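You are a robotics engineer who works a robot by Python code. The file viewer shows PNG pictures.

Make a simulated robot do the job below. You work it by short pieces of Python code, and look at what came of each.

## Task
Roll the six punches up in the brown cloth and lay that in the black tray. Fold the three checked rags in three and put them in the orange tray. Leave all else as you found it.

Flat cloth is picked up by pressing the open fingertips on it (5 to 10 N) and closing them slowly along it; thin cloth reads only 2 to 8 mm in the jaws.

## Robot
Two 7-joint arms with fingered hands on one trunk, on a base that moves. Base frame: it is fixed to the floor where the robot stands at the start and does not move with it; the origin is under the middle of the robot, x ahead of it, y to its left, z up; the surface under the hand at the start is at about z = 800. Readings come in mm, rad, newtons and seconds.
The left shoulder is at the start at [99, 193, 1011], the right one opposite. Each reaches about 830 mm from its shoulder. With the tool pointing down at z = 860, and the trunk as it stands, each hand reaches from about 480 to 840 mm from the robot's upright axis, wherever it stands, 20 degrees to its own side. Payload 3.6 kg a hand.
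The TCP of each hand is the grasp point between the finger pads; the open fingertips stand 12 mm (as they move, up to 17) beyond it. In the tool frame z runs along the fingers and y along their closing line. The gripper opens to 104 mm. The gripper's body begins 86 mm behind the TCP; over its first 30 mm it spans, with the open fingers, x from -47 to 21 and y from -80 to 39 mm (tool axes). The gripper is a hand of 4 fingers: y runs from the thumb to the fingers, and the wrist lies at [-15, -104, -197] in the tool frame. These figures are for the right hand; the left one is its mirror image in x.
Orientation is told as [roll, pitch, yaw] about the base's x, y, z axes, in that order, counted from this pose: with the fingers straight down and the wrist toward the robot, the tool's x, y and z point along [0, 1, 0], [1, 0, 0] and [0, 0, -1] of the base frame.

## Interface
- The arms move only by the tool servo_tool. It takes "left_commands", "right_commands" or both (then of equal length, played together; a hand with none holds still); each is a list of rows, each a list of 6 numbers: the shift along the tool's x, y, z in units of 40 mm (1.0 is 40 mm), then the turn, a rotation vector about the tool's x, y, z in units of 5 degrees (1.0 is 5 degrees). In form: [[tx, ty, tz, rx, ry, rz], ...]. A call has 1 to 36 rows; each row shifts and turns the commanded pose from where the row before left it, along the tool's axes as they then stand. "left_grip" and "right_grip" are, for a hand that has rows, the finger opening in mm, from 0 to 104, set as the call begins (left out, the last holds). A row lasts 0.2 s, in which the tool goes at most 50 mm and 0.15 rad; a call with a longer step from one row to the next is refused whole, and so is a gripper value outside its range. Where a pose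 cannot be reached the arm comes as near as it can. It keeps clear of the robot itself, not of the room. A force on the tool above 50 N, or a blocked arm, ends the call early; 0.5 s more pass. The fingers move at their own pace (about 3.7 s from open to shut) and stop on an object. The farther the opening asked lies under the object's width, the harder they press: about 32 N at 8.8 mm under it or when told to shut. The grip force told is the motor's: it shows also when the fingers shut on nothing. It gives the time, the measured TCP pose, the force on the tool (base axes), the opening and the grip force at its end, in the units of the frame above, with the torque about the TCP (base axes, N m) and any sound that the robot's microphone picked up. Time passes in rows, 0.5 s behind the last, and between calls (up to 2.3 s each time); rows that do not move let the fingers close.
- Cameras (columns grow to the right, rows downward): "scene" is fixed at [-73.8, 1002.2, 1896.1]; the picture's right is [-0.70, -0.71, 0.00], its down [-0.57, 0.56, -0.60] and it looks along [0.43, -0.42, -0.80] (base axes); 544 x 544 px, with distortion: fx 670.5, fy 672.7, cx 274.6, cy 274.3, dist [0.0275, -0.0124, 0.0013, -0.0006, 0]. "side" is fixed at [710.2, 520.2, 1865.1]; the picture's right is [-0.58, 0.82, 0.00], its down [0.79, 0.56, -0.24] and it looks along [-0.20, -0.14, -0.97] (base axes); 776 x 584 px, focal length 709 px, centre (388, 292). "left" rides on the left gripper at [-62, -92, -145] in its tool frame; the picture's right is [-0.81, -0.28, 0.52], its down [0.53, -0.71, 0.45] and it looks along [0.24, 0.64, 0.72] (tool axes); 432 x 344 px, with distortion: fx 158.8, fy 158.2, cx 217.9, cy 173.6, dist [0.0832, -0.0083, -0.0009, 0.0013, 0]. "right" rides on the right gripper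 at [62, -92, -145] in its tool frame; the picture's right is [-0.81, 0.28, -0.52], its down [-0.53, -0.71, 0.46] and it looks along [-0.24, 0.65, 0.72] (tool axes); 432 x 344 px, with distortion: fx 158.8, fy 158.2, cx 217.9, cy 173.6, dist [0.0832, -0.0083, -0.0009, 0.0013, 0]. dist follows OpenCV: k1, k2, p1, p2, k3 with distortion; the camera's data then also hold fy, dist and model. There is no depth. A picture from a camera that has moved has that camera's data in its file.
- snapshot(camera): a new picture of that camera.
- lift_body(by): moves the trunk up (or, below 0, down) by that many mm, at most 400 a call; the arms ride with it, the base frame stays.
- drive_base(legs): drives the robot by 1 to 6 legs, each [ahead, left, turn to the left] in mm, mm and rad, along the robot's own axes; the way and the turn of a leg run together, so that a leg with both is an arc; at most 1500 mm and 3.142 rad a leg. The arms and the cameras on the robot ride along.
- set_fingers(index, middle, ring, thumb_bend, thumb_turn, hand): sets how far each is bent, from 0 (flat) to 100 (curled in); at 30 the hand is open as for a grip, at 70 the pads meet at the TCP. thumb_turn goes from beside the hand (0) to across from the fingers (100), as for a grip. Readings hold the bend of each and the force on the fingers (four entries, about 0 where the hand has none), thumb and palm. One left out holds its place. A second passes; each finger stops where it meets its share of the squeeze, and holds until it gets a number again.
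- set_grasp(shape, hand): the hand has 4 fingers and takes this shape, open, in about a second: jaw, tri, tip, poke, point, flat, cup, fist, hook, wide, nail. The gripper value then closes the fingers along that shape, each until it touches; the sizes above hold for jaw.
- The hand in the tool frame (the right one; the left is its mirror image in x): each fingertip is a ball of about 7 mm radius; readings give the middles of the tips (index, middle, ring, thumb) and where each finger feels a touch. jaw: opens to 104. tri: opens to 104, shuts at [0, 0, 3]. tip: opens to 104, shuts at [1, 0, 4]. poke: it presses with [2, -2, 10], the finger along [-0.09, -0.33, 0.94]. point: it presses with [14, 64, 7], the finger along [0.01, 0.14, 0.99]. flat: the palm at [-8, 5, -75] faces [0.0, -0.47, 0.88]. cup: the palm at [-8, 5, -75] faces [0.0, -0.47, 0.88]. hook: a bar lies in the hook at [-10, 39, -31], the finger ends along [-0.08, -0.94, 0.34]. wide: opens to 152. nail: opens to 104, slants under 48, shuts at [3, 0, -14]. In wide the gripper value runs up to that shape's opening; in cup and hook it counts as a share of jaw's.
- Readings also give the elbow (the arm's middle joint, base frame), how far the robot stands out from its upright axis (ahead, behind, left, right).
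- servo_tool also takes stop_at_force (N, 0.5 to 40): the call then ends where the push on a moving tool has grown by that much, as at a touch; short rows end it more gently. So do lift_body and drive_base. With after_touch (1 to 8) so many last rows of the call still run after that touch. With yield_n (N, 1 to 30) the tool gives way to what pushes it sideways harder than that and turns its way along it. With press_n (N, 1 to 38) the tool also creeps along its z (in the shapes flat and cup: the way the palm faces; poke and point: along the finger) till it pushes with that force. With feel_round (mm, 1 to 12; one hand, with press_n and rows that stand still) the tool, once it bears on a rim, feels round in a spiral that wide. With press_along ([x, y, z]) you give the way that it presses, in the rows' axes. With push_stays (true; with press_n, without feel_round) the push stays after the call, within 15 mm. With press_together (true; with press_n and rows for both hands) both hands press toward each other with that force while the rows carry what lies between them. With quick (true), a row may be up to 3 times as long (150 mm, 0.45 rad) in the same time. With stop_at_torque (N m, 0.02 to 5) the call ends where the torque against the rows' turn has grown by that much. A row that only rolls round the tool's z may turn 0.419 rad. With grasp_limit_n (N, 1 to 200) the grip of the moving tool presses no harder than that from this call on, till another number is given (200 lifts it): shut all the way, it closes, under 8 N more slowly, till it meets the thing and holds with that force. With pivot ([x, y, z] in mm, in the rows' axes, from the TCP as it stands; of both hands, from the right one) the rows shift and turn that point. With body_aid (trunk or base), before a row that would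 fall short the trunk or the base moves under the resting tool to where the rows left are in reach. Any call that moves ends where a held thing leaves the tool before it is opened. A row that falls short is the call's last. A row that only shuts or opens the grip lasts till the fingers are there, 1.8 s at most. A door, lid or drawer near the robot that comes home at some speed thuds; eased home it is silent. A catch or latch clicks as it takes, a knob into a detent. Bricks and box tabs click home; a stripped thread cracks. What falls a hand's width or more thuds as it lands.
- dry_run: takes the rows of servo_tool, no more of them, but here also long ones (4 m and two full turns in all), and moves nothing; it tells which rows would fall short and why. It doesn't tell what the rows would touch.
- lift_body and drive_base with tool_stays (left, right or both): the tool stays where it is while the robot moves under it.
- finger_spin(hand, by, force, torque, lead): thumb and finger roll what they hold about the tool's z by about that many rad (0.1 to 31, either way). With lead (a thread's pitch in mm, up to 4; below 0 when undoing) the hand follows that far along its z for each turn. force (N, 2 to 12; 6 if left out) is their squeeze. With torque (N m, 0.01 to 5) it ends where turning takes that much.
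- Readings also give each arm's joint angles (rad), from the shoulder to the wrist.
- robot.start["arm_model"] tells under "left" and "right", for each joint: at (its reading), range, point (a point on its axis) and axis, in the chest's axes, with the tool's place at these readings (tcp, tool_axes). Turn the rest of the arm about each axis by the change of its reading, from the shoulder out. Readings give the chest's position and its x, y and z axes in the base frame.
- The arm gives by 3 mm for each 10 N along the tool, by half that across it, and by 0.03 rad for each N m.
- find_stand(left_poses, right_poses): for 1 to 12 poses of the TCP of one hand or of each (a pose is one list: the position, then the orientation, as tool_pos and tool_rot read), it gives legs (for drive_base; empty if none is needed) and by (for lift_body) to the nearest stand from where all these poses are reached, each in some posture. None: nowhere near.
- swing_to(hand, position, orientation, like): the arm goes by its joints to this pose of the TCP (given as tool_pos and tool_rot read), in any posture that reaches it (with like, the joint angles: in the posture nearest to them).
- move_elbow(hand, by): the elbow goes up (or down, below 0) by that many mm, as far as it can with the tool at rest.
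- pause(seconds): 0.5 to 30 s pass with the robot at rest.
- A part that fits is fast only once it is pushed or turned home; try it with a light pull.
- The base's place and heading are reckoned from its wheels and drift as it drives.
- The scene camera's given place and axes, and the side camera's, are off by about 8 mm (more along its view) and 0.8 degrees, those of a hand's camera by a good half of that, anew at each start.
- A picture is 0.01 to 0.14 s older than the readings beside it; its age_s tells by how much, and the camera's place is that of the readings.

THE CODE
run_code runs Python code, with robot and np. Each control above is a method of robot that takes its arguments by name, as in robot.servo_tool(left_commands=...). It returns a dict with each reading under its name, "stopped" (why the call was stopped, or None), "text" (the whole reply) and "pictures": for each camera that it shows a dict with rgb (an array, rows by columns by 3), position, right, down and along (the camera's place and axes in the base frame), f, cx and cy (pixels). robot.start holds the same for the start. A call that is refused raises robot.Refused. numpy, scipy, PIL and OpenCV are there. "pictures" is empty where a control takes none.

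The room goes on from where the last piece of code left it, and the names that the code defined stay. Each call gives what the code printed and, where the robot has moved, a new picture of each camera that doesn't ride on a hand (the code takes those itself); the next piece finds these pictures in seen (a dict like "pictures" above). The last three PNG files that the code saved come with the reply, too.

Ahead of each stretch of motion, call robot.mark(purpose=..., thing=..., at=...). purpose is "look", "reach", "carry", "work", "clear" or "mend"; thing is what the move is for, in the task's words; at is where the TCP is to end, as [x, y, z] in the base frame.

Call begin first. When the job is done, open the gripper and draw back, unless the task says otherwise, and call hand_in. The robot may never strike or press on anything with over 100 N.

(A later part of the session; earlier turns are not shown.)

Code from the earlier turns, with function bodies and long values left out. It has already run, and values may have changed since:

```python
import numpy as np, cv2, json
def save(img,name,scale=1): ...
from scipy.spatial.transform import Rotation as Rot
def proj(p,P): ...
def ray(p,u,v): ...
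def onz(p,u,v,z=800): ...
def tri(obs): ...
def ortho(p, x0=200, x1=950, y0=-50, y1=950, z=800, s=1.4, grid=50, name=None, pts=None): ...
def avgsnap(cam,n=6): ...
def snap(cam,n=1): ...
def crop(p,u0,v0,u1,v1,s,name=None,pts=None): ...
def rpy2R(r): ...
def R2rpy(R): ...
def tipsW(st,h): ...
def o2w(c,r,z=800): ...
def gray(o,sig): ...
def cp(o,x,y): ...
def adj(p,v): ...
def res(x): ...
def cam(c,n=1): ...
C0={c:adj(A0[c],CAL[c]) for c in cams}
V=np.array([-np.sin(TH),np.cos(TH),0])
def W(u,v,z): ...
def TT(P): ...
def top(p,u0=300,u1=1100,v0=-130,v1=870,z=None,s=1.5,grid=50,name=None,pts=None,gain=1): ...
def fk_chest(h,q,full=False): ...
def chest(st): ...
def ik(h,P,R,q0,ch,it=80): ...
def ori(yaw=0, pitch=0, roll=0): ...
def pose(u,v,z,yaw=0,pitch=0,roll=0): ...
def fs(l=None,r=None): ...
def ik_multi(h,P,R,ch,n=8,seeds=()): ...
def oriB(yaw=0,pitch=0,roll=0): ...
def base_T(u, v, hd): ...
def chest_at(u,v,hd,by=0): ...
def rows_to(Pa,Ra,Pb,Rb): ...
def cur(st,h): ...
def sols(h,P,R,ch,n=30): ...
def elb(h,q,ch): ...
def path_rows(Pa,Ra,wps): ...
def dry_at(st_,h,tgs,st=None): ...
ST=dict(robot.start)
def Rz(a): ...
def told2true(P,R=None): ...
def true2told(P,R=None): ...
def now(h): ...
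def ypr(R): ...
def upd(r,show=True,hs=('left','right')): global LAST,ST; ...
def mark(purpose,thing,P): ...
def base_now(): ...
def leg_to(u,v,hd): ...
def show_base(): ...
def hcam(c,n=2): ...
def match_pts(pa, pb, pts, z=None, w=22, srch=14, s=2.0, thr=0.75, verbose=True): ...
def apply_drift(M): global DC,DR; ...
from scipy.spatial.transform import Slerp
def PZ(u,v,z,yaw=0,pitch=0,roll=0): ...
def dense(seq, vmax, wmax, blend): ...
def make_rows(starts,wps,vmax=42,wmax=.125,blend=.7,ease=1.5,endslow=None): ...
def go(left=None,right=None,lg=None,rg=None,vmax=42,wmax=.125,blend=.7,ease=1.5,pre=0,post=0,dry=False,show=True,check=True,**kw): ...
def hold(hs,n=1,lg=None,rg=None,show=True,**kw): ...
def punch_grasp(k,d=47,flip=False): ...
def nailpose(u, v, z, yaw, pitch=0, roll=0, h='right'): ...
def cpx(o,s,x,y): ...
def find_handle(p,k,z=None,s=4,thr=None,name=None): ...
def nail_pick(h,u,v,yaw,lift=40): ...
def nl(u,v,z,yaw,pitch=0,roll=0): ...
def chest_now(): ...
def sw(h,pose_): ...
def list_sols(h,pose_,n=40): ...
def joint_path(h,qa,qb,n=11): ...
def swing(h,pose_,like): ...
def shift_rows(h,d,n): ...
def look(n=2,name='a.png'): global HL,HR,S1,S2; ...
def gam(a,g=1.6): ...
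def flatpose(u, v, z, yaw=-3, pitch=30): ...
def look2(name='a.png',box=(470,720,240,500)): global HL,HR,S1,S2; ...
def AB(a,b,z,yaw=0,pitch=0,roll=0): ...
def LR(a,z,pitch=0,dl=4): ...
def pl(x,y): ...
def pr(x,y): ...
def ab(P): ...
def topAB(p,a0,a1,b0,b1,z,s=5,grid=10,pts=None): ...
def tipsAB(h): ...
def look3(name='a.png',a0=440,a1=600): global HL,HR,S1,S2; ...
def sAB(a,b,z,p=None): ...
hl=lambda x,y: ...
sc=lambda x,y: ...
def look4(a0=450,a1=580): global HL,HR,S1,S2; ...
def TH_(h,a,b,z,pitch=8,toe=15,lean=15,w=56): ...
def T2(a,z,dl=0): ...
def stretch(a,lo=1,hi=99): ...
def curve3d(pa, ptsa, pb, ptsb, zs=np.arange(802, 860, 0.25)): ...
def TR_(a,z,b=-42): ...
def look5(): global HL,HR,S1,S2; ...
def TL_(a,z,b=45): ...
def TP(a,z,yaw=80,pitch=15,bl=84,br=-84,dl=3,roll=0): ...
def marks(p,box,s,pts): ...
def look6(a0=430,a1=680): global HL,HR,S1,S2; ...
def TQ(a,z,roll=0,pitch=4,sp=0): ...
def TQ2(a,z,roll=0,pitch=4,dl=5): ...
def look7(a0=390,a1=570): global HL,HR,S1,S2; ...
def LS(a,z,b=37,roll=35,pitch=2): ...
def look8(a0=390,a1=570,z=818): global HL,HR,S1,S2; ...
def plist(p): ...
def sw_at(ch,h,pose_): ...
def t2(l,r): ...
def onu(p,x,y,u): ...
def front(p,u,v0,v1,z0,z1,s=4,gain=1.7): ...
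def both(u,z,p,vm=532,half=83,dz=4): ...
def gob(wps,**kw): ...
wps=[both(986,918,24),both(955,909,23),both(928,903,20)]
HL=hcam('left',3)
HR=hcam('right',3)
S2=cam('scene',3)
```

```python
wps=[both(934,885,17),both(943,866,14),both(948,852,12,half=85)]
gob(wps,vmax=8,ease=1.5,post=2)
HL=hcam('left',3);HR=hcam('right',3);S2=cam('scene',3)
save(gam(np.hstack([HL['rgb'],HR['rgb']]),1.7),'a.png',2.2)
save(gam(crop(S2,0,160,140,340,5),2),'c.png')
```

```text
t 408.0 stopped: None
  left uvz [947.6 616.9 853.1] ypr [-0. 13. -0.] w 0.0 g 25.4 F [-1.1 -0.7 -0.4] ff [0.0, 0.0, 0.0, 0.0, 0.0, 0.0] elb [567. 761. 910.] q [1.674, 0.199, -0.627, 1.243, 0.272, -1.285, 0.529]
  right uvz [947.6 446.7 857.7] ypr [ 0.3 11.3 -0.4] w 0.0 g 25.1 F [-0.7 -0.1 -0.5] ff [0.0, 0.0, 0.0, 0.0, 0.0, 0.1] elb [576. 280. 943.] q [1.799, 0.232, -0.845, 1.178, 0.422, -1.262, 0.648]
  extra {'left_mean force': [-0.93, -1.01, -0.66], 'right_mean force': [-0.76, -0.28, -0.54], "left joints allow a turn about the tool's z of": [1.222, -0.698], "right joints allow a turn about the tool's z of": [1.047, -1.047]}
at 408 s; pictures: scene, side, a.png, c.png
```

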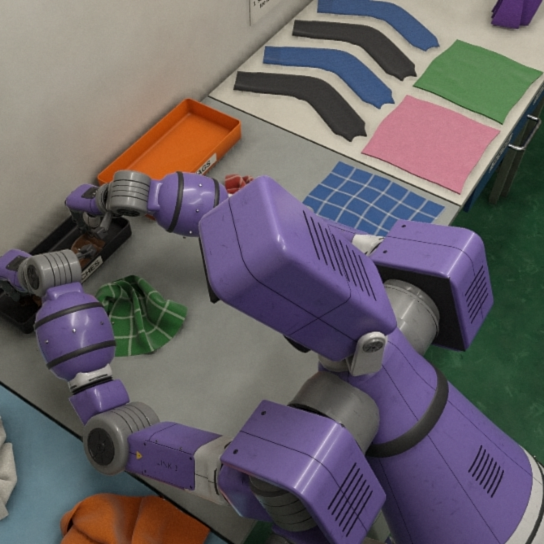

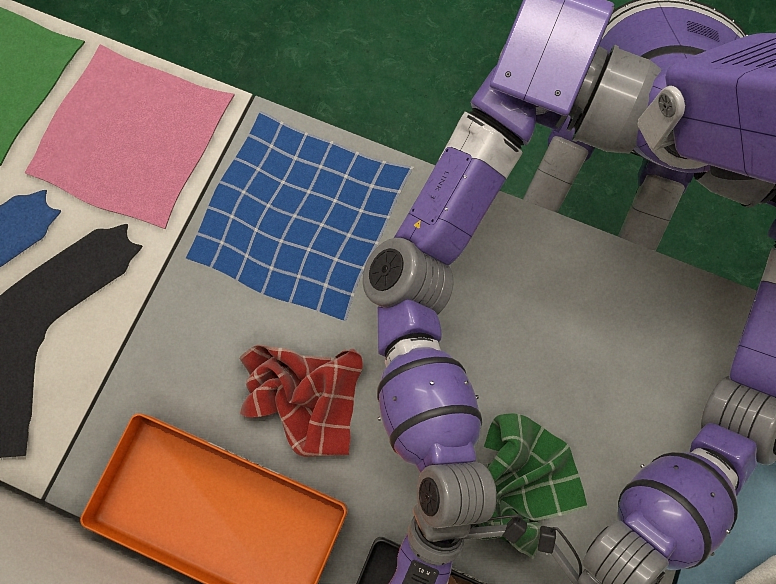

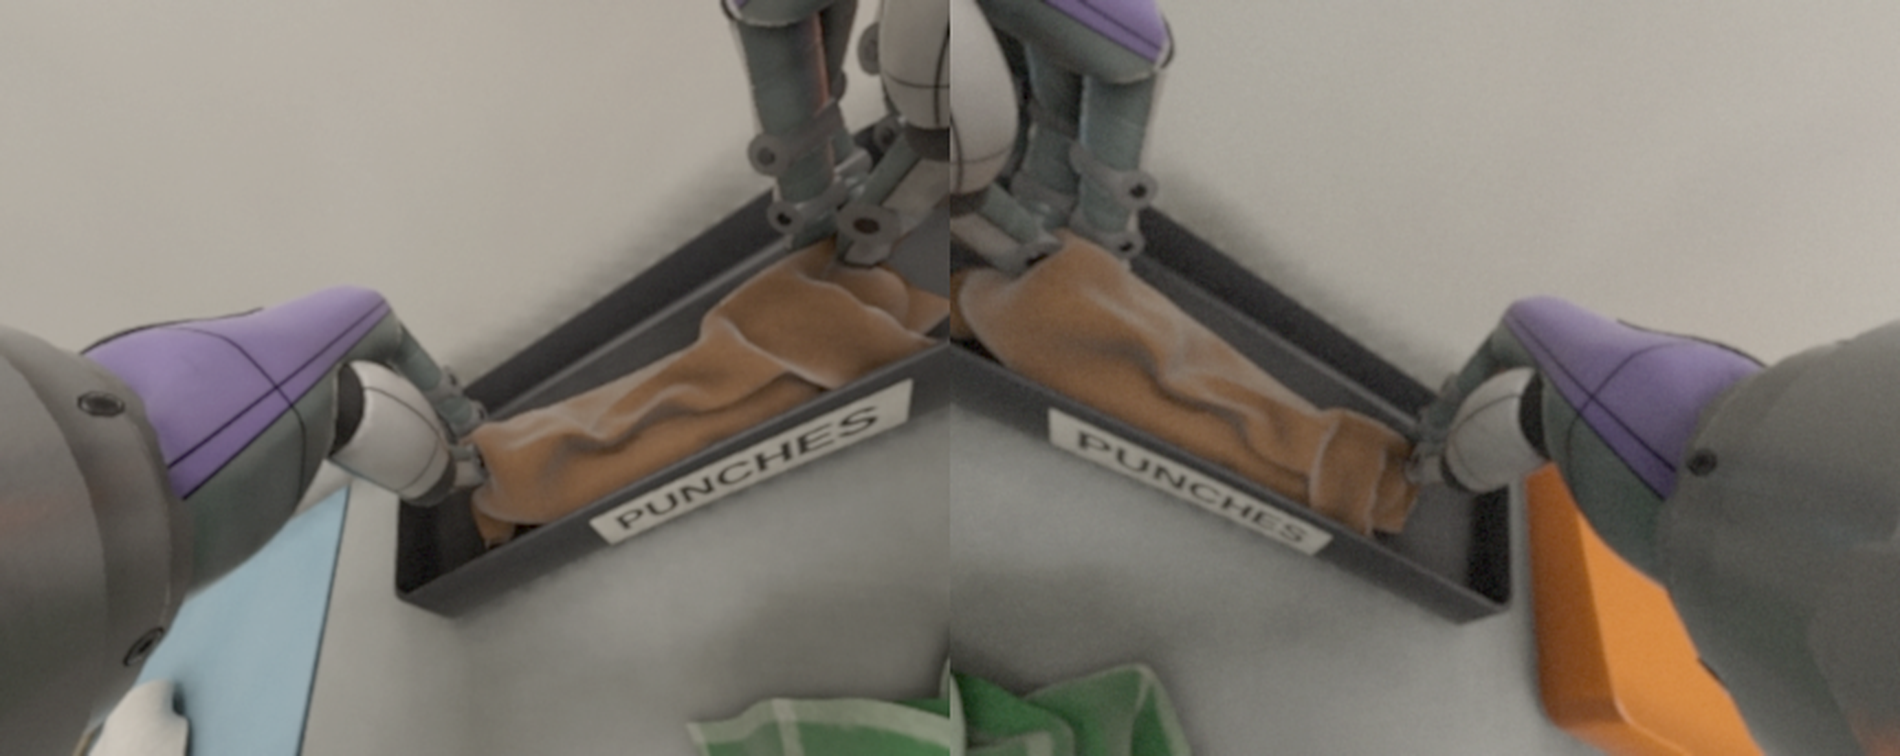

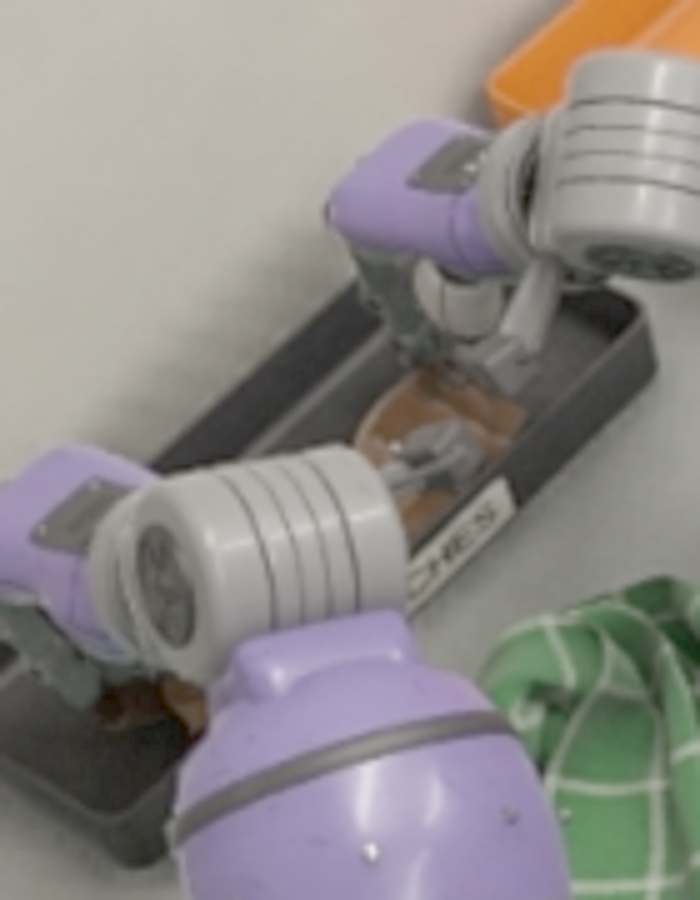

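```python
go(left=[PZ(952,621,841,0,10),PZ(954,624,830,0,8)],right=[PZ(952,440,843,0,8),PZ(954,435,830,0,6)],vmax=7,post=2)
HL=hcam('left',3);HR=hcam('right',3);S2=cam('scene',3)
save(gam(np.hstack([HL['rgb'],HR['rgb']]),1.7),'a.png',2.2)
save(gam(crop(S2,0,160,140,340,5),2),'c.png')
```

```text
t 410.0 stopped: None
  left uvz [953.2 623.3 831.1] ypr [0.1 7.9 0. ] w 0.0 g 25.3 F [-1.3 -1.2  0.5] ff [0.0, 0.0, 0.0, 0.0, 0.0, 0.0] elb [573. 751. 920.] q [1.71, 0.169, -0.618, 1.094, 0.321, -1.272, 0.475]
  right uvz [953.9 435.6 829.6] ypr [-0.2  6.1 -0. ] w 0.0 g 25.0 F [-0.7  0.4 -0.1] ff [0.0, 0.0, 0.0, 0.0, 0.0, 0.0] elb [580. 290. 947.] q [1.813, 0.197, -0.831, 1.019, 0.48, -1.23, 0.574]
  extra {'left_mean force': [-1.05, -1.44, 0.64], 'right_mean force': [-0.83, -0.05, 0.15], "left joints allow a turn about the tool's z of": [1.047, -1.047], "right joints allow a turn about the tool's z of": [0.873, -0.873]}
at 410 s; pictures: scene, side, a.png, c.png
```

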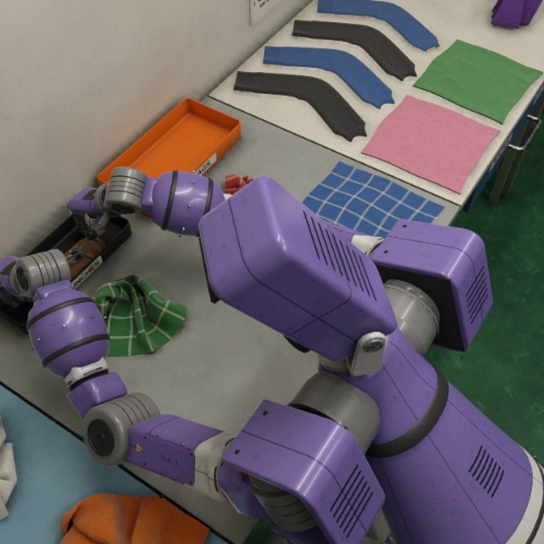

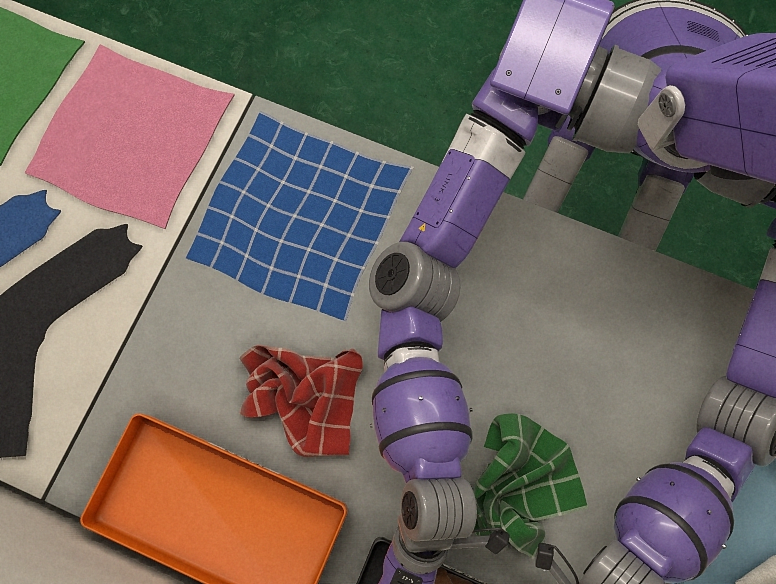

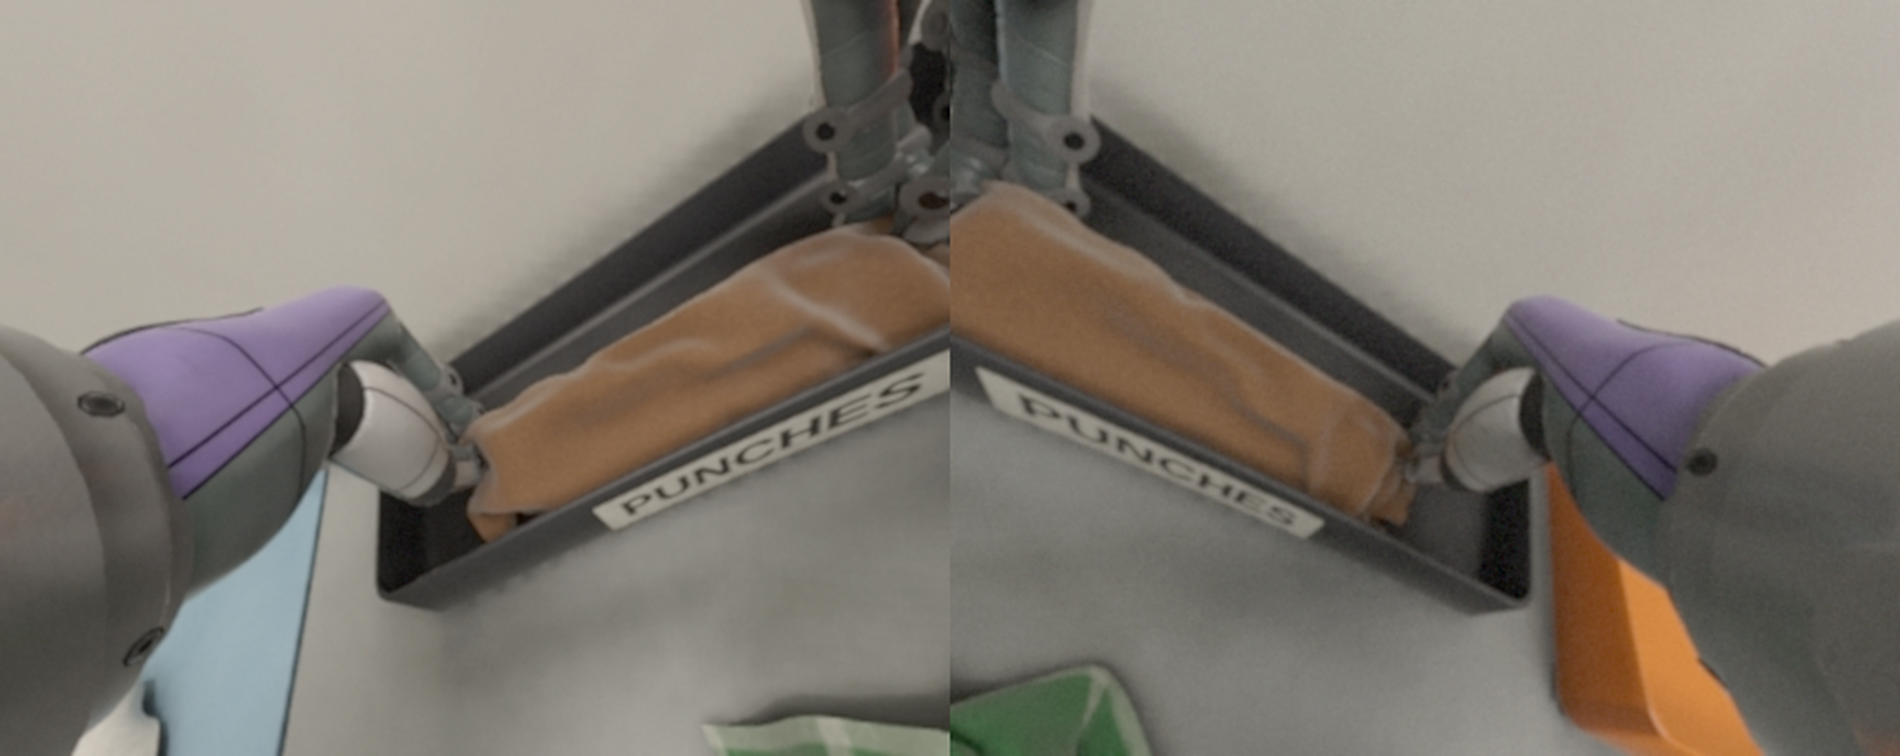

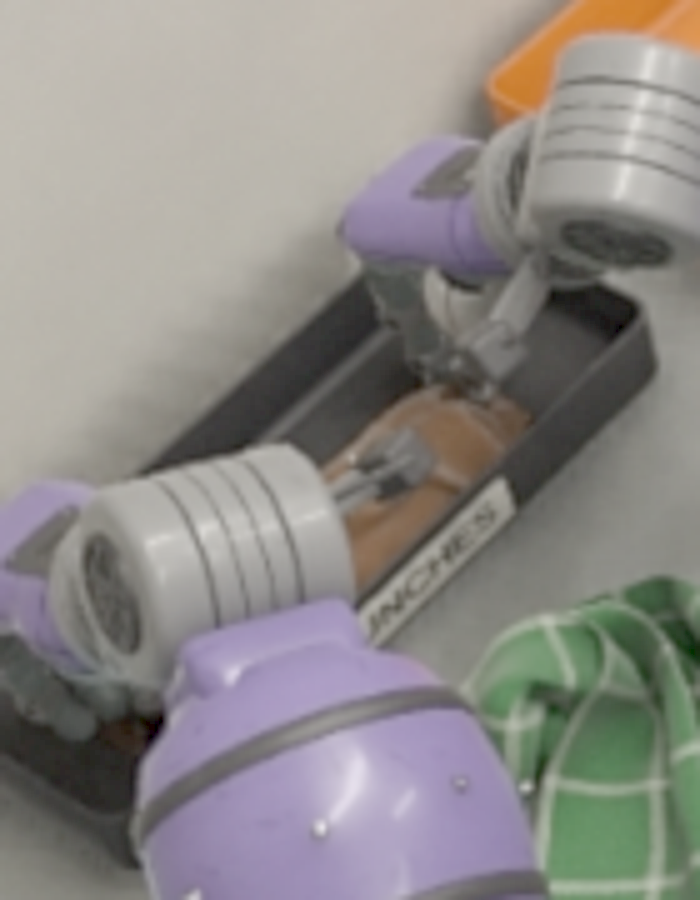

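```python
mark('clear','the rolled brown cloth in the black tray',W(830,650,915))
hold(['left','right'],2,lg=24,rg=24,show=False)
Lw=[PZ(954,630,862,0,8),PZ(935,640,895,-8,8),PZ(820,655,915,-40,4)];Rw=[PZ(954,429,862,0,6),PZ(935,420,895,8,6),PZ(820,420,915,40,4)]
go(left=Lw[:2],right=Rw[:2],vmax=25,ease=1,show=False)
HL=hcam('left',3);HR=hcam('right',3)
save(gam(np.hstack([HL['rgb'],HR['rgb']]),1.7),'a.png',2.2)
go(left=Lw[2:],right=Rw[2:],lg=27,rg=27,ease=1)
HL=hcam('left',3);HR=hcam('right',3);S2=cam('scene',4);S1=cam('side',4)
save(gam(np.hstack([HL['rgb'],HR['rgb']]),1.7),'b.png',2.2)
save(np.hstack([top(S1,630,870,430,670,z=805,s=3.6,grid=20,gain=1.4),cv2.resize(gam(crop(S2,0,190,150,340,5),2),(864,864))]),'c.png')
```

```text
t 414.0 stopped: None
  left uvz [820.1 654.2 915.1] ypr [-40.    4.1  -0.2] w 25.2 g 0.0 F [-0.8 -1.   0.2] ff [0.1, 0.1, 0.0, 0.0, 0.0, 0.0] elb [543. 845. 918.] q [1.641, 0.466, -0.436, 1.614, 0.993, -1.62, -0.077]
  right uvz [819.4 419.9 914.6] ypr [39.6  4.4  0.1] w 28.6 g 0.2 F [-0.6  0.1  0. ] ff [0.0, 0.1, 0.1, 0.0, 0.0, 0.0] elb [544. 187. 943.] q [1.742, 0.531, -0.663, 1.618, 1.086, -1.482, 0.049]
  extra {"left joints allow a turn about the tool's z of": [1.396, -2.793], "right joints allow a turn about the tool's z of": [2.793, -1.396]}
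at 414 s; pictures: scene, side, a.png, b.png, c.png
```

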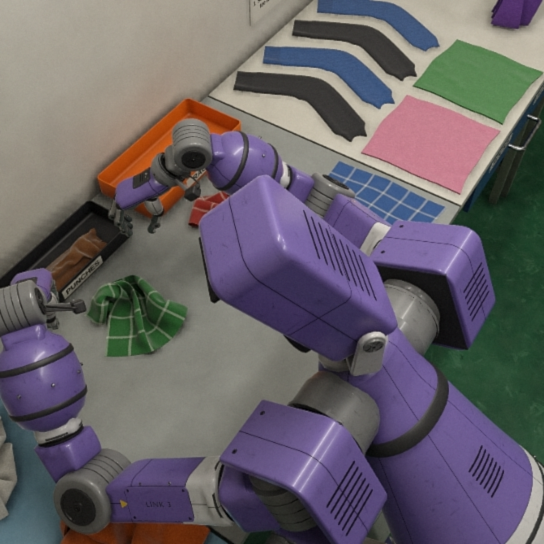

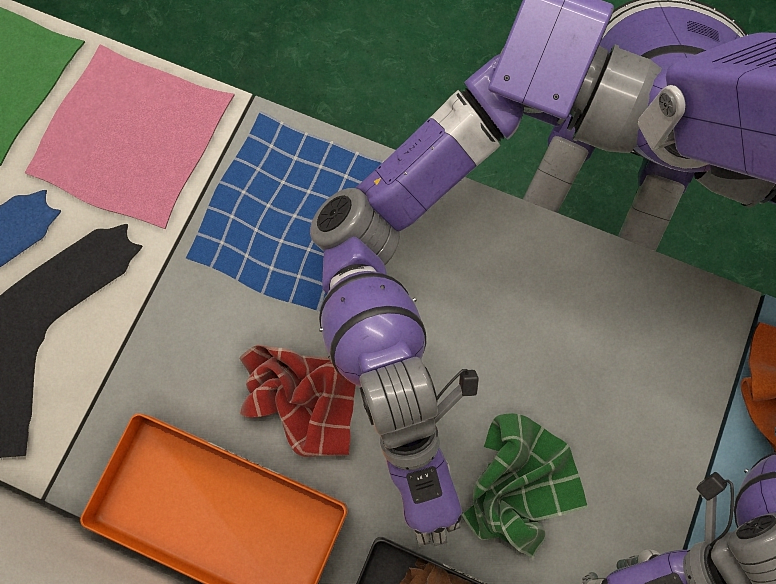

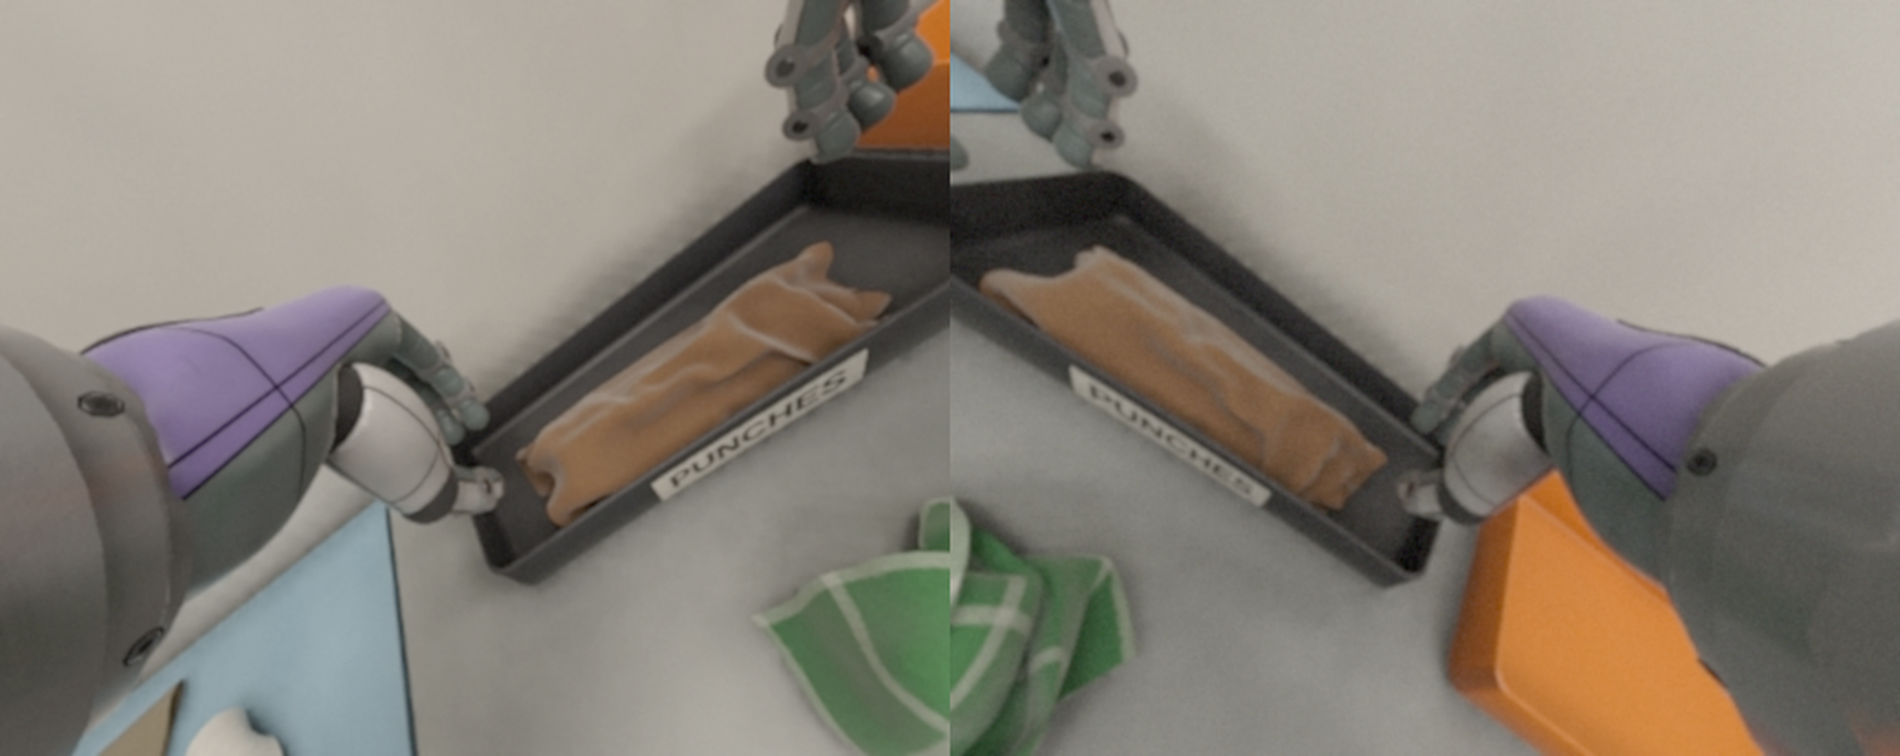

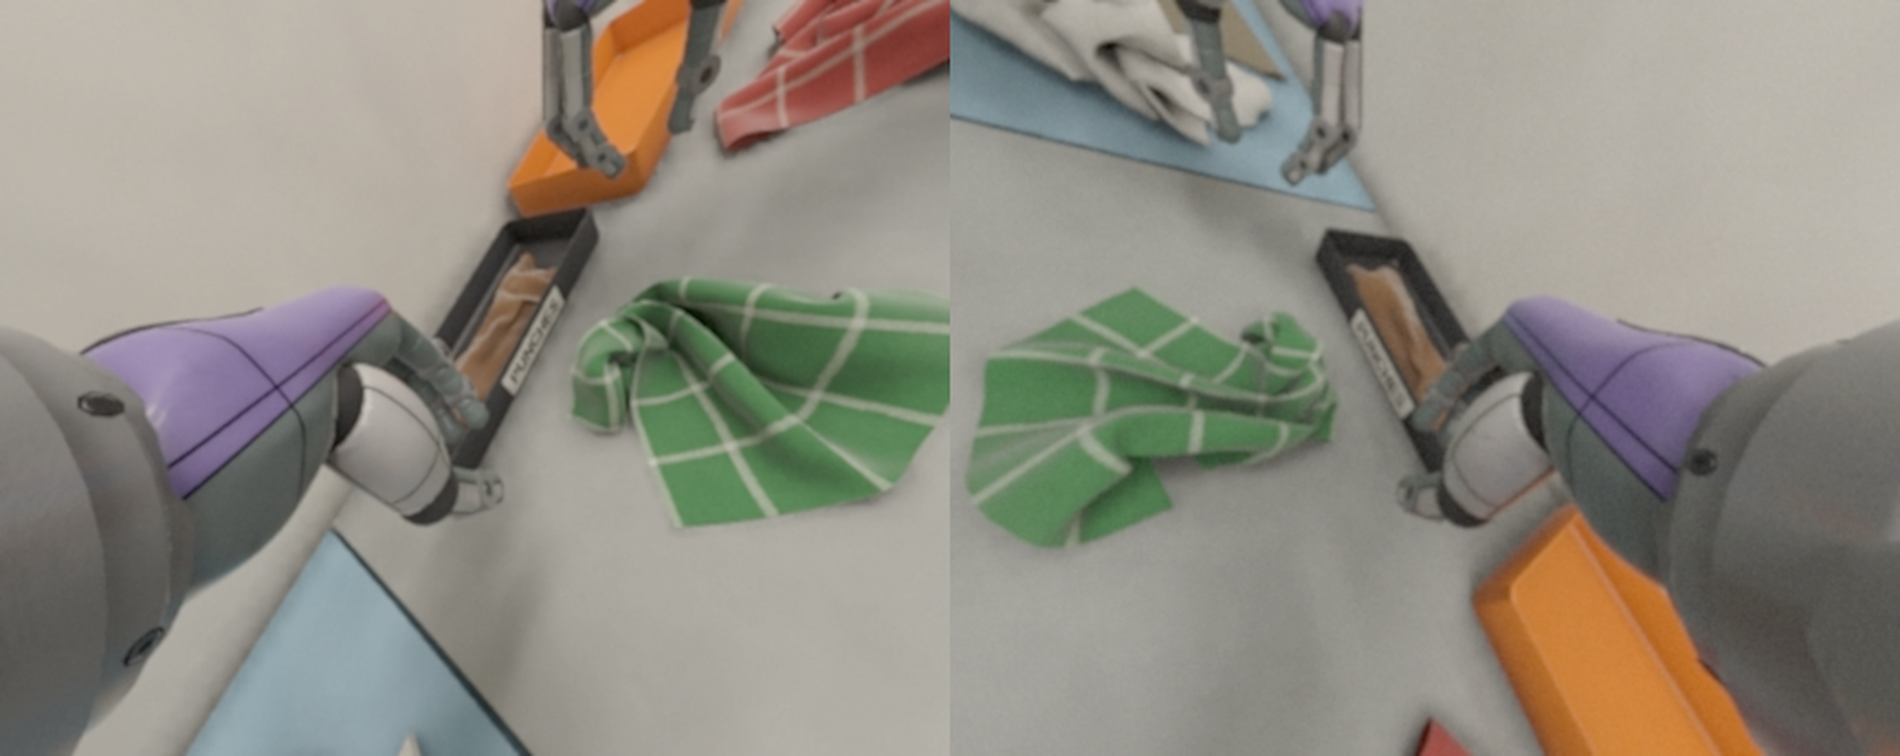

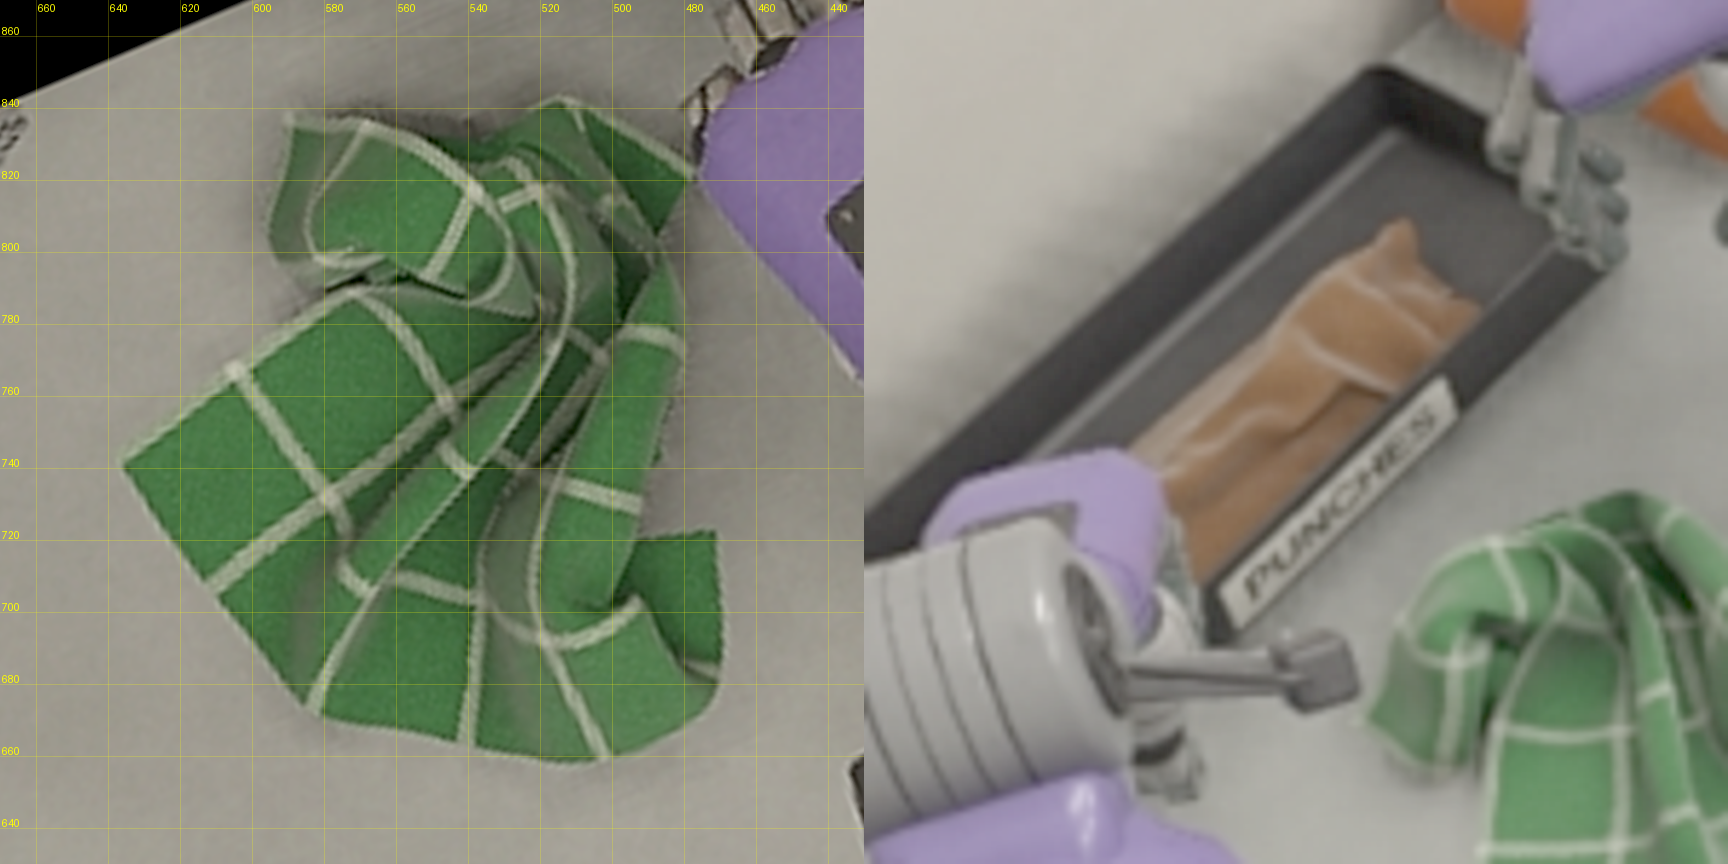

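```python
M=np.vstack([m for m in(match_pts(HL,S1,[(741,628),(731,585),(708,606)],w=14,srch=10,z=803),match_pts(HR,S1,[(718,476),(690,476)],w=12,srch=10,z=803)) if len(m)])
print(M)
def PT(u,v,z,yaw=0,tilt=0,pitch=0,roll=0): return (W(u,v,z),Rot.from_rotvec(-V*np.radians(tilt)).as_matrix()@ori(yaw,pitch,roll))
print(TT(PT(0,0,0,0,20)[1][:,2]),TT(PZ(0,0,0,0,20)[1][:,2]))
Lw=[PZ(750,612,865,-88,2),PZ(737.5,603,835,-95,1.5)];Rw=[PZ(705,468,865,5,2),PZ(694,480,835,0,1.5)]
go(left=Lw,right=Rw,dry=True)
```

```text
(741, 628) 0.99 3.8 -4.2
(731, 585) 0.98 4.2 -4.1
(708, 606) 0.99 3.8 -3.8
(718, 476) 0.99 2.3 -7.2
(690, 476) 0.96 2.6 -6.7
[[741.     628.       3.8125  -4.1875]
 [731.     585.       4.1875  -4.0625]
 [708.     606.       3.8125  -3.8125]
 [718.     476.       2.3125  -7.1875]
 [690.     476.       2.5625  -6.6875]]
[ 3.42020143e-01  4.53139965e-18 -9.39692621e-01] [ 3.42020143e-01  4.53139965e-18 -9.39692621e-01]
10 rows ok
at 414 s; pictures: scene, side
```

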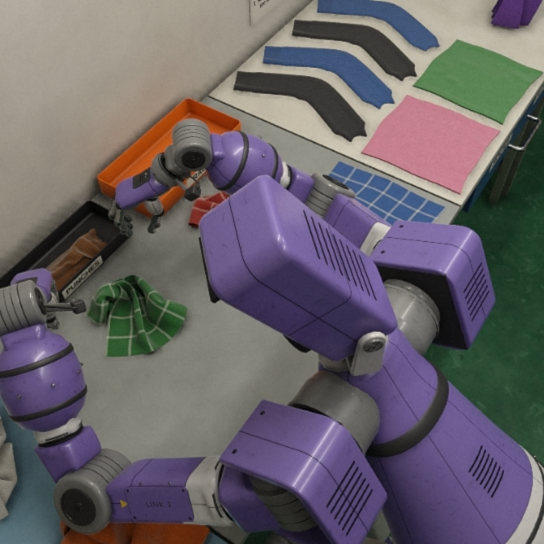

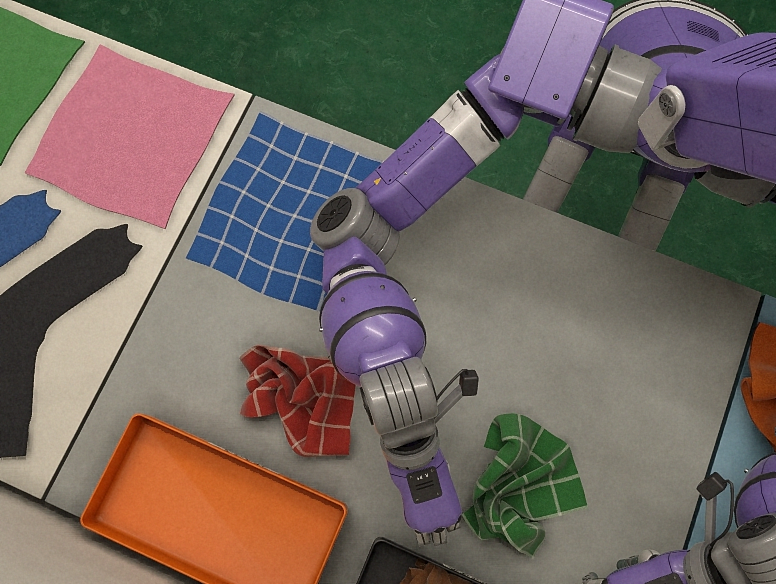

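```python
apply_drift(M)
def predict(h,poses,q=None,ch=None,n=8,start=None):
    ch=ch or chest_now();q=np.array(ST[h+'_joint angles']) if q is None else np.array(q);p0=start or now(h);out=[]
    for p1 in poses:
        sl=Slerp([0,1],Rot.from_matrix([p0[1],p1[1]]))
        for t in np.linspace(0,1,n+1)[1:]:
            q,ep,er=ik(h,p0[0]*(1-t)+p1[0]*t,sl(t).as_matrix(),q,ch)
        print(' ',h,TT(p1[0]).round(),'err',round(ep,1),round(er,3),'elb',elb(h,q,ch).round(),'sw',round(sw_at(ch,h,p1)),q.round(2));p0=p1
    return q
predict('left',Lw+[PZ(737.5,603,814,-95,1.5),PT(800,625,1000,-70,15),PT(850,628,1090,-55,30),PT(610,628,818,-42,0)])
predict('right',Rw+[PZ(694,480,814,0,1.5),PT(780,450,1000,-10,15),PT(850,438,1090,-15,30),PT(610,438,818,-30,0)])
save(top(C0['scene'],330,800,740,1000,z=810,s=2,grid=20),'a.png')
```

```text
fit [-3.3375  5.1875  0.0055] res [ 0.1  1.1  0.7  1.2  0.2  1.3 -0.6 -2.  -0.3 -1.7  0.4]
  left [750. 612. 865.] err 0.0 0.0 elb [540. 830. 904.] sw 479 [ 1.61  0.4  -0.5   1.5   1.39 -1.76 -0.76]
  left [738. 603. 835.] err 0.0 0.0 elb [535. 825. 891.] sw 480 [ 1.56  0.39 -0.53  1.5   1.4  -1.76 -0.88]
  left [738. 603. 814.] err 0.0 0.0 elb [529. 826. 882.] sw 481 [ 1.53  0.39 -0.54  1.49  1.38 -1.73 -0.91]
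  left [ 800.  625. 1000.] err 0.0 0.0 elb [565. 832. 969.] sw 468 [ 1.84  0.41 -0.46  1.56  1.21 -1.71 -0.51]
  left [ 850.  628. 1090.] err 0.0 0.0 elb [ 575.  825. 1003.] sw 470 [ 1.96  0.38 -0.45  1.55  0.98 -1.55 -0.4 ]
  left [610. 628. 818.] err 0.0 0.0 elb [425. 894. 826.] sw 262 [ 1.1   0.63 -0.41  2.44  0.91 -1.72  0.29]
  right [705. 468. 865.] err 0.0 0.0 elb [530. 212. 897.] sw 332 [ 1.59  0.47 -0.84  2.17  0.6  -1.91  0.99]
  right [694. 480. 835.] err 0.0 0.0 elb [525. 224. 880.] sw 330 [ 1.54  0.43 -0.91  2.18  0.49 -1.94  1.1 ]
  right [694. 480. 814.] err 0.0 0.0 elb [517. 220. 871.] sw 331 [ 1.5   0.45 -0.94  2.18  0.45 -1.89  1.1 ]
  right [ 780.  450. 1000.] err 0.0 0.0 elb [572. 232. 986.] sw 384 [ 1.93  0.41 -0.84  1.96  0.53 -1.98  1.08]
  right [ 850.  438. 1090.] err 0.0 0.0 elb [ 581.  240. 1027.] sw 429 [ 2.07  0.38 -0.85  1.76  0.37 -1.78  1.06]
  right [610. 438. 818.] err 0.1 0.0 elb [ 561.  192. 1030.] sw 272 [ 2.15  0.56 -1.65  2.4   1.   -1.98  2.28]
at 414 s; pictures: a.png
```

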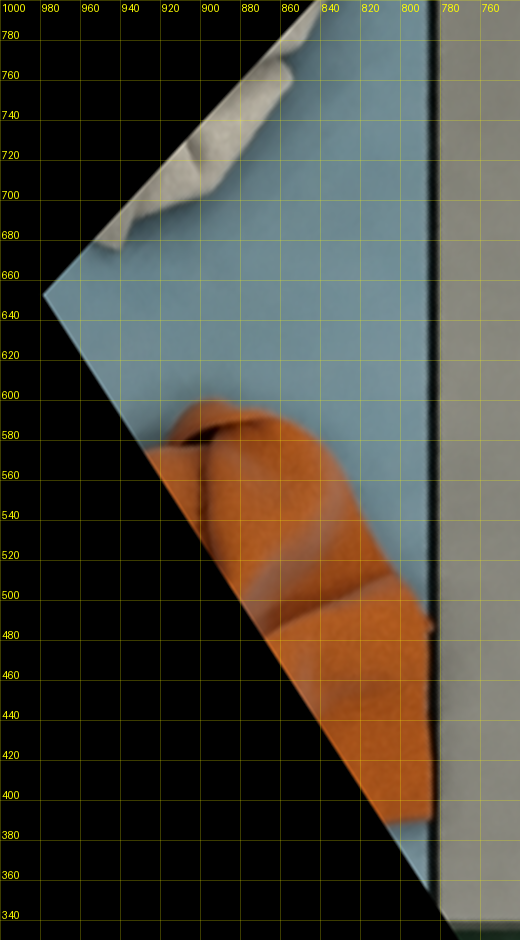

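```python
def swivel(h,q,dz,ch,pose_):
    q=ik(h,*pose_,q,ch)[0];z0=elb(h,q,ch)[2]
    for _ in range(200):
        p,r,pts,ax=fk_chest(h,q,True);J=np.vstack([np.cross(ax,p-pts).T/300,ax.T]);nv=np.linalg.svd(J)[2][-1]
        s=np.sign((elb(h,q+nv*.01,ch)[2]-elb(h,q,ch)[2])*dz);q=ik(h,*pose_,q+s*nv*.02,ch)[0]
        if abs(elb(h,q,ch)[2]-z0)>=abs(dz):break
    return q
bu,bv=TT(base_now()[0])[:2];print(bu,bv)
for by,dl,dr in((30,130,80),(120,0,0),(120,100,50)):
    ch=chest_at(bu+4,bv,0,by);print('by',by,dl,dr)
    ql=swivel('left',ST['left_joint angles'],dl or 1,ch,now('left'));qr=swivel('right',ST['right_joint angles'],dr or 1,ch,now('right'))
    predict('left',[PZ(737.5,603,814,-95,1.5),PT(850,628,1090,-55,30),PT(610,628,818,-42,0),PT(680,655,814,0,0),PT(720,655,1030,0,20)],ql,ch)
    predict('right',[PZ(694,480,814,0,1.5),PT(850,438,1090,-15,30),PT(610,438,818,-30,0),PT(680,410,814,0,0),PT(720,410,1030,0,20)],qr,ch)
```

```text
186.3812440730252 526.358164791428
by 30 130 80
  left [738. 603. 814.] err 0.0 0.0 elb [536. 892. 993.] sw 484 [ 1.94  0.67 -1.34  1.47  1.93 -1.23 -0.96]
  left [ 850.  628. 1090.] err 0.0 0.0 elb [ 524.  903. 1108.] sw 473 [ 2.39  0.72 -1.28  1.54  1.48 -1.02 -0.22]
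  left [610. 628. 818.] err 0.0 0.0 elb [ 448.  983. 1019.] sw 265 [ 2.01  1.09 -1.52  2.43  1.06 -1.05  0.71]
  left [680. 655. 814.] err 0.0 0.0 elb [ 492.  947. 1009.] sw 302 [ 1.99  0.91 -1.5   2.29  0.82 -1.47  1.4 ]
  left [ 720.  655. 1030.] err 0.0 0.0 elb [ 496.  940. 1094.] sw 311 [ 2.35  0.87 -1.26  2.25  0.98 -1.62  1.29]
  right [694. 480. 814.] err 0.0 0.0 elb [545. 180. 980.] sw 334 [ 1.91  0.61 -1.42  2.16  0.73 -1.64  1.47]
  right [ 850.  438. 1090.] err 0.0 0.0 elb [ 560.  204. 1096.] sw 432 [ 2.31  0.52 -1.23  1.74  0.64 -1.63  1.32]
  right [610. 438. 818.] err 0.1 0.0 elb [ 559.  192. 1029.] sw 275 [ 2.11  0.56 -1.64  2.39  1.   -1.98  2.26]
  right [680. 410. 814.] err 0.0 0.0 elb [ 505.  116. 1041.] sw 304 [ 2.17  0.86 -1.7   2.28  0.85 -1.41  1.51]
  right [ 720.  410. 1030.] err 0.0 0.0 elb [ 490.  118. 1127.] sw 314 [ 2.52  0.85 -1.46  2.25  1.02 -1.54  1.38]
by 120 0 0
  left [738. 603. 814.] err 0.0 0.0 elb [498. 818. 959.] sw 519 [ 1.25  0.38 -0.66  1.26  1.36 -1.54 -1.13]
  left [ 850.  628. 1090.] err 0.0 0.0 elb [ 532.  838. 1040.] sw 463 [ 1.53  0.43 -0.5   1.59  0.95 -1.35 -0.44]
  left [610. 628. 818.] err 0.0 0.0 elb [359. 903. 903.] sw 309 [ 0.7   0.68 -0.52  2.26  0.75 -1.4   0.15]
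  left [680. 655. 814.] err 0.0 0.0 elb [385. 842. 877.] sw 345 [ 0.76  0.45 -0.52  2.12  0.23 -1.64  0.66]
  left [ 720.  655. 1030.] err 0.0 0.0 elb [484. 827. 947.] sw 303 [ 1.17  0.39 -0.44  2.29  0.27 -1.9   0.62]
  right [694. 480. 814.] err 0.0 0.0 elb [454. 223. 918.] sw 374 [ 1.06  0.44 -0.95  2.    0.25 -1.63  1.02]
  right [ 850.  438. 1090.] err 0.0 0.0 elb [ 543.  252. 1034.] sw 425 [ 1.55  0.33 -0.77  1.77  0.13 -1.65  1.  ]
  right [610. 438. 818.] err 0.1 0.0 elb [ 503.  188. 1004.] sw 316 [ 1.46  0.58 -1.51  2.24  0.53 -1.98  2.01]
  right [680. 410. 814.] err 0.0 0.0 elb [ 476.  126. 1048.] sw 347 [ 1.57  0.82 -1.56  2.11  0.56 -1.34  1.42]
  right [ 720.  410. 1030.] err 0.0 0.0 elb [ 486.  118. 1130.] sw 306 [ 1.9   0.85 -1.34  2.28  0.68 -1.54  1.36]
by 120 100 50
  left [738. 603. 814.] err 0.0 0.0 elb [ 516.  862. 1028.] sw 519 [ 1.53  0.56 -1.24  1.26  1.8  -1.21 -1.14]
  left [ 850.  628. 1090.] err 0.0 0.0 elb [ 511.  905. 1132.] sw 463 [ 1.9   0.72 -1.15  1.59  1.28 -0.95 -0.23]
  left [610. 628. 818.] err 0.0 0.0 elb [ 419.  970. 1037.] sw 309 [ 1.37  1.02 -1.36  2.26  0.81 -0.98  0.6 ]
  left [680. 655. 814.] err 0.0 0.0 elb [ 450.  931. 1007.] sw 345 [ 1.33  0.83 -1.27  2.12  0.52 -1.41  1.25]
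  left [ 720.  655. 1030.] err 0.0 0.0 elb [ 481.  933. 1082.] sw 303 [ 1.66  0.83 -1.06  2.29  0.62 -1.63  1.2 ]
  right [694. 480. 814.] err 0.0 0.0 elb [489. 194. 977.] sw 374 [ 1.32  0.55 -1.27  2.    0.41 -1.54  1.28]
  right [ 850.  438. 1090.] err 0.0 0.0 elb [ 544.  215. 1088.] sw 425 [ 1.74  0.47 -1.05  1.77  0.33 -1.6   1.24]
  right [610. 438. 818.] err 0.0 0.0 elb [ 504.  188. 1008.] sw 316 [ 1.47  0.58 -1.53  2.24  0.54 -1.97  2.02]
  right [680. 410. 814.] err 0.0 0.0 elb [ 477.  126. 1050.] sw 347 [ 1.59  0.82 -1.57  2.11  0.57 -1.34  1.43]
  right [ 720.  410. 1030.] err 0.0 0.0 elb [ 486.  118. 1133.] sw 306 [ 1.92  0.85 -1.36  2.28  0.69 -1.54  1.36]
at 414 s; pictures: none, as the robot has not moved
```

```python
mark('reach','two corners of the green checked rag',W(737.5,603,814))
upd(robot.move_elbow(hand='left',by=135),hs=['left']);upd(robot.move_elbow(hand='right',by=90),hs=['right'])
Lw=[PZ(750,612,868,-88,2),PZ(737.5,603,835,-95,1.5)];Rw=[PZ(705,465,868,5,2),PZ(694,478,835,0,1.5)]
go(left=Lw,right=Rw,lg=27,rg=24)
def tipmarks(h): return [TT(x)[:2] for x in now(h)[0]+np.array(ST[h+'_fingertips'])@now(h)[1].T]
HL=hcam('left',3);HR=hcam('right',3)
save(np.hstack([top(HL,660,800,540,670,z=803,s=5.5,grid=20,gain=1.3,pts=tipmarks('left')),top(HR,640,780,430,560,z=803,s=5.5,grid=20,gain=1.3,pts=tipmarks('right'))]),'a.png')
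save(np.hstack([HL['rgb'],HR['rgb']]),'b.png',2.2)
```

```text
t 415.8 stopped: None
  left uvz [816.2 660.5 914.7] ypr [-39.5   4.1  -0.3] w 25.2 g 0.2 F [-1.  -0.9  0.2] ff [0.0, 0.0, 0.1, 0.0, 0.0, 0.0] elb [ 516.  929. 1051.] q [2.194, 0.822, -1.389, 1.613, 1.508, -1.04, 0.117]
t 417.1 stopped: None
  right uvz [817.6 426.5 914.7] ypr [40.3  4.1 -0. ] w 28.6 g 0.1 F [-0.5 -0.2  0. ] ff [0.1, 0.1, 0.0, 0.1, 0.1, 0.1] elb [ 533.  147. 1033.] q [2.112, 0.735, -1.264, 1.609, 1.407, -1.117, 0.168]
t 419.6 stopped: None
  left uvz [737.6 602.6 834.2] ypr [-94.9   1.4  -0.3] w 25.2 g 0.1 F [-0.9 -0.6  0.3] ff [0.0, 0.1, 0.0, 0.0, 0.0, 0.0] elb [ 540.  893. 1000.] q [1.998, 0.675, -1.316, 1.492, 1.932, -1.264, -0.92]
  right uvz [694.5 478.1 835. ] ypr [-0.5  1.6  0.2] w 21.8 g 0.0 F [-0.3 -0.3  0.1] ff [0.0, 0.0, 0.0, 0.1, 0.0, 0.1] elb [ 551.  177. 1006.] q [2.044, 0.621, -1.461, 2.185, 0.81, -1.632, 1.51]
  extra {"left joints allow a turn about the tool's z of": [2.094, -3.665], "right joints allow a turn about the tool's z of": [1.571, -4.189]}
at 420 s; pictures: scene, side, a.png, b.png
```

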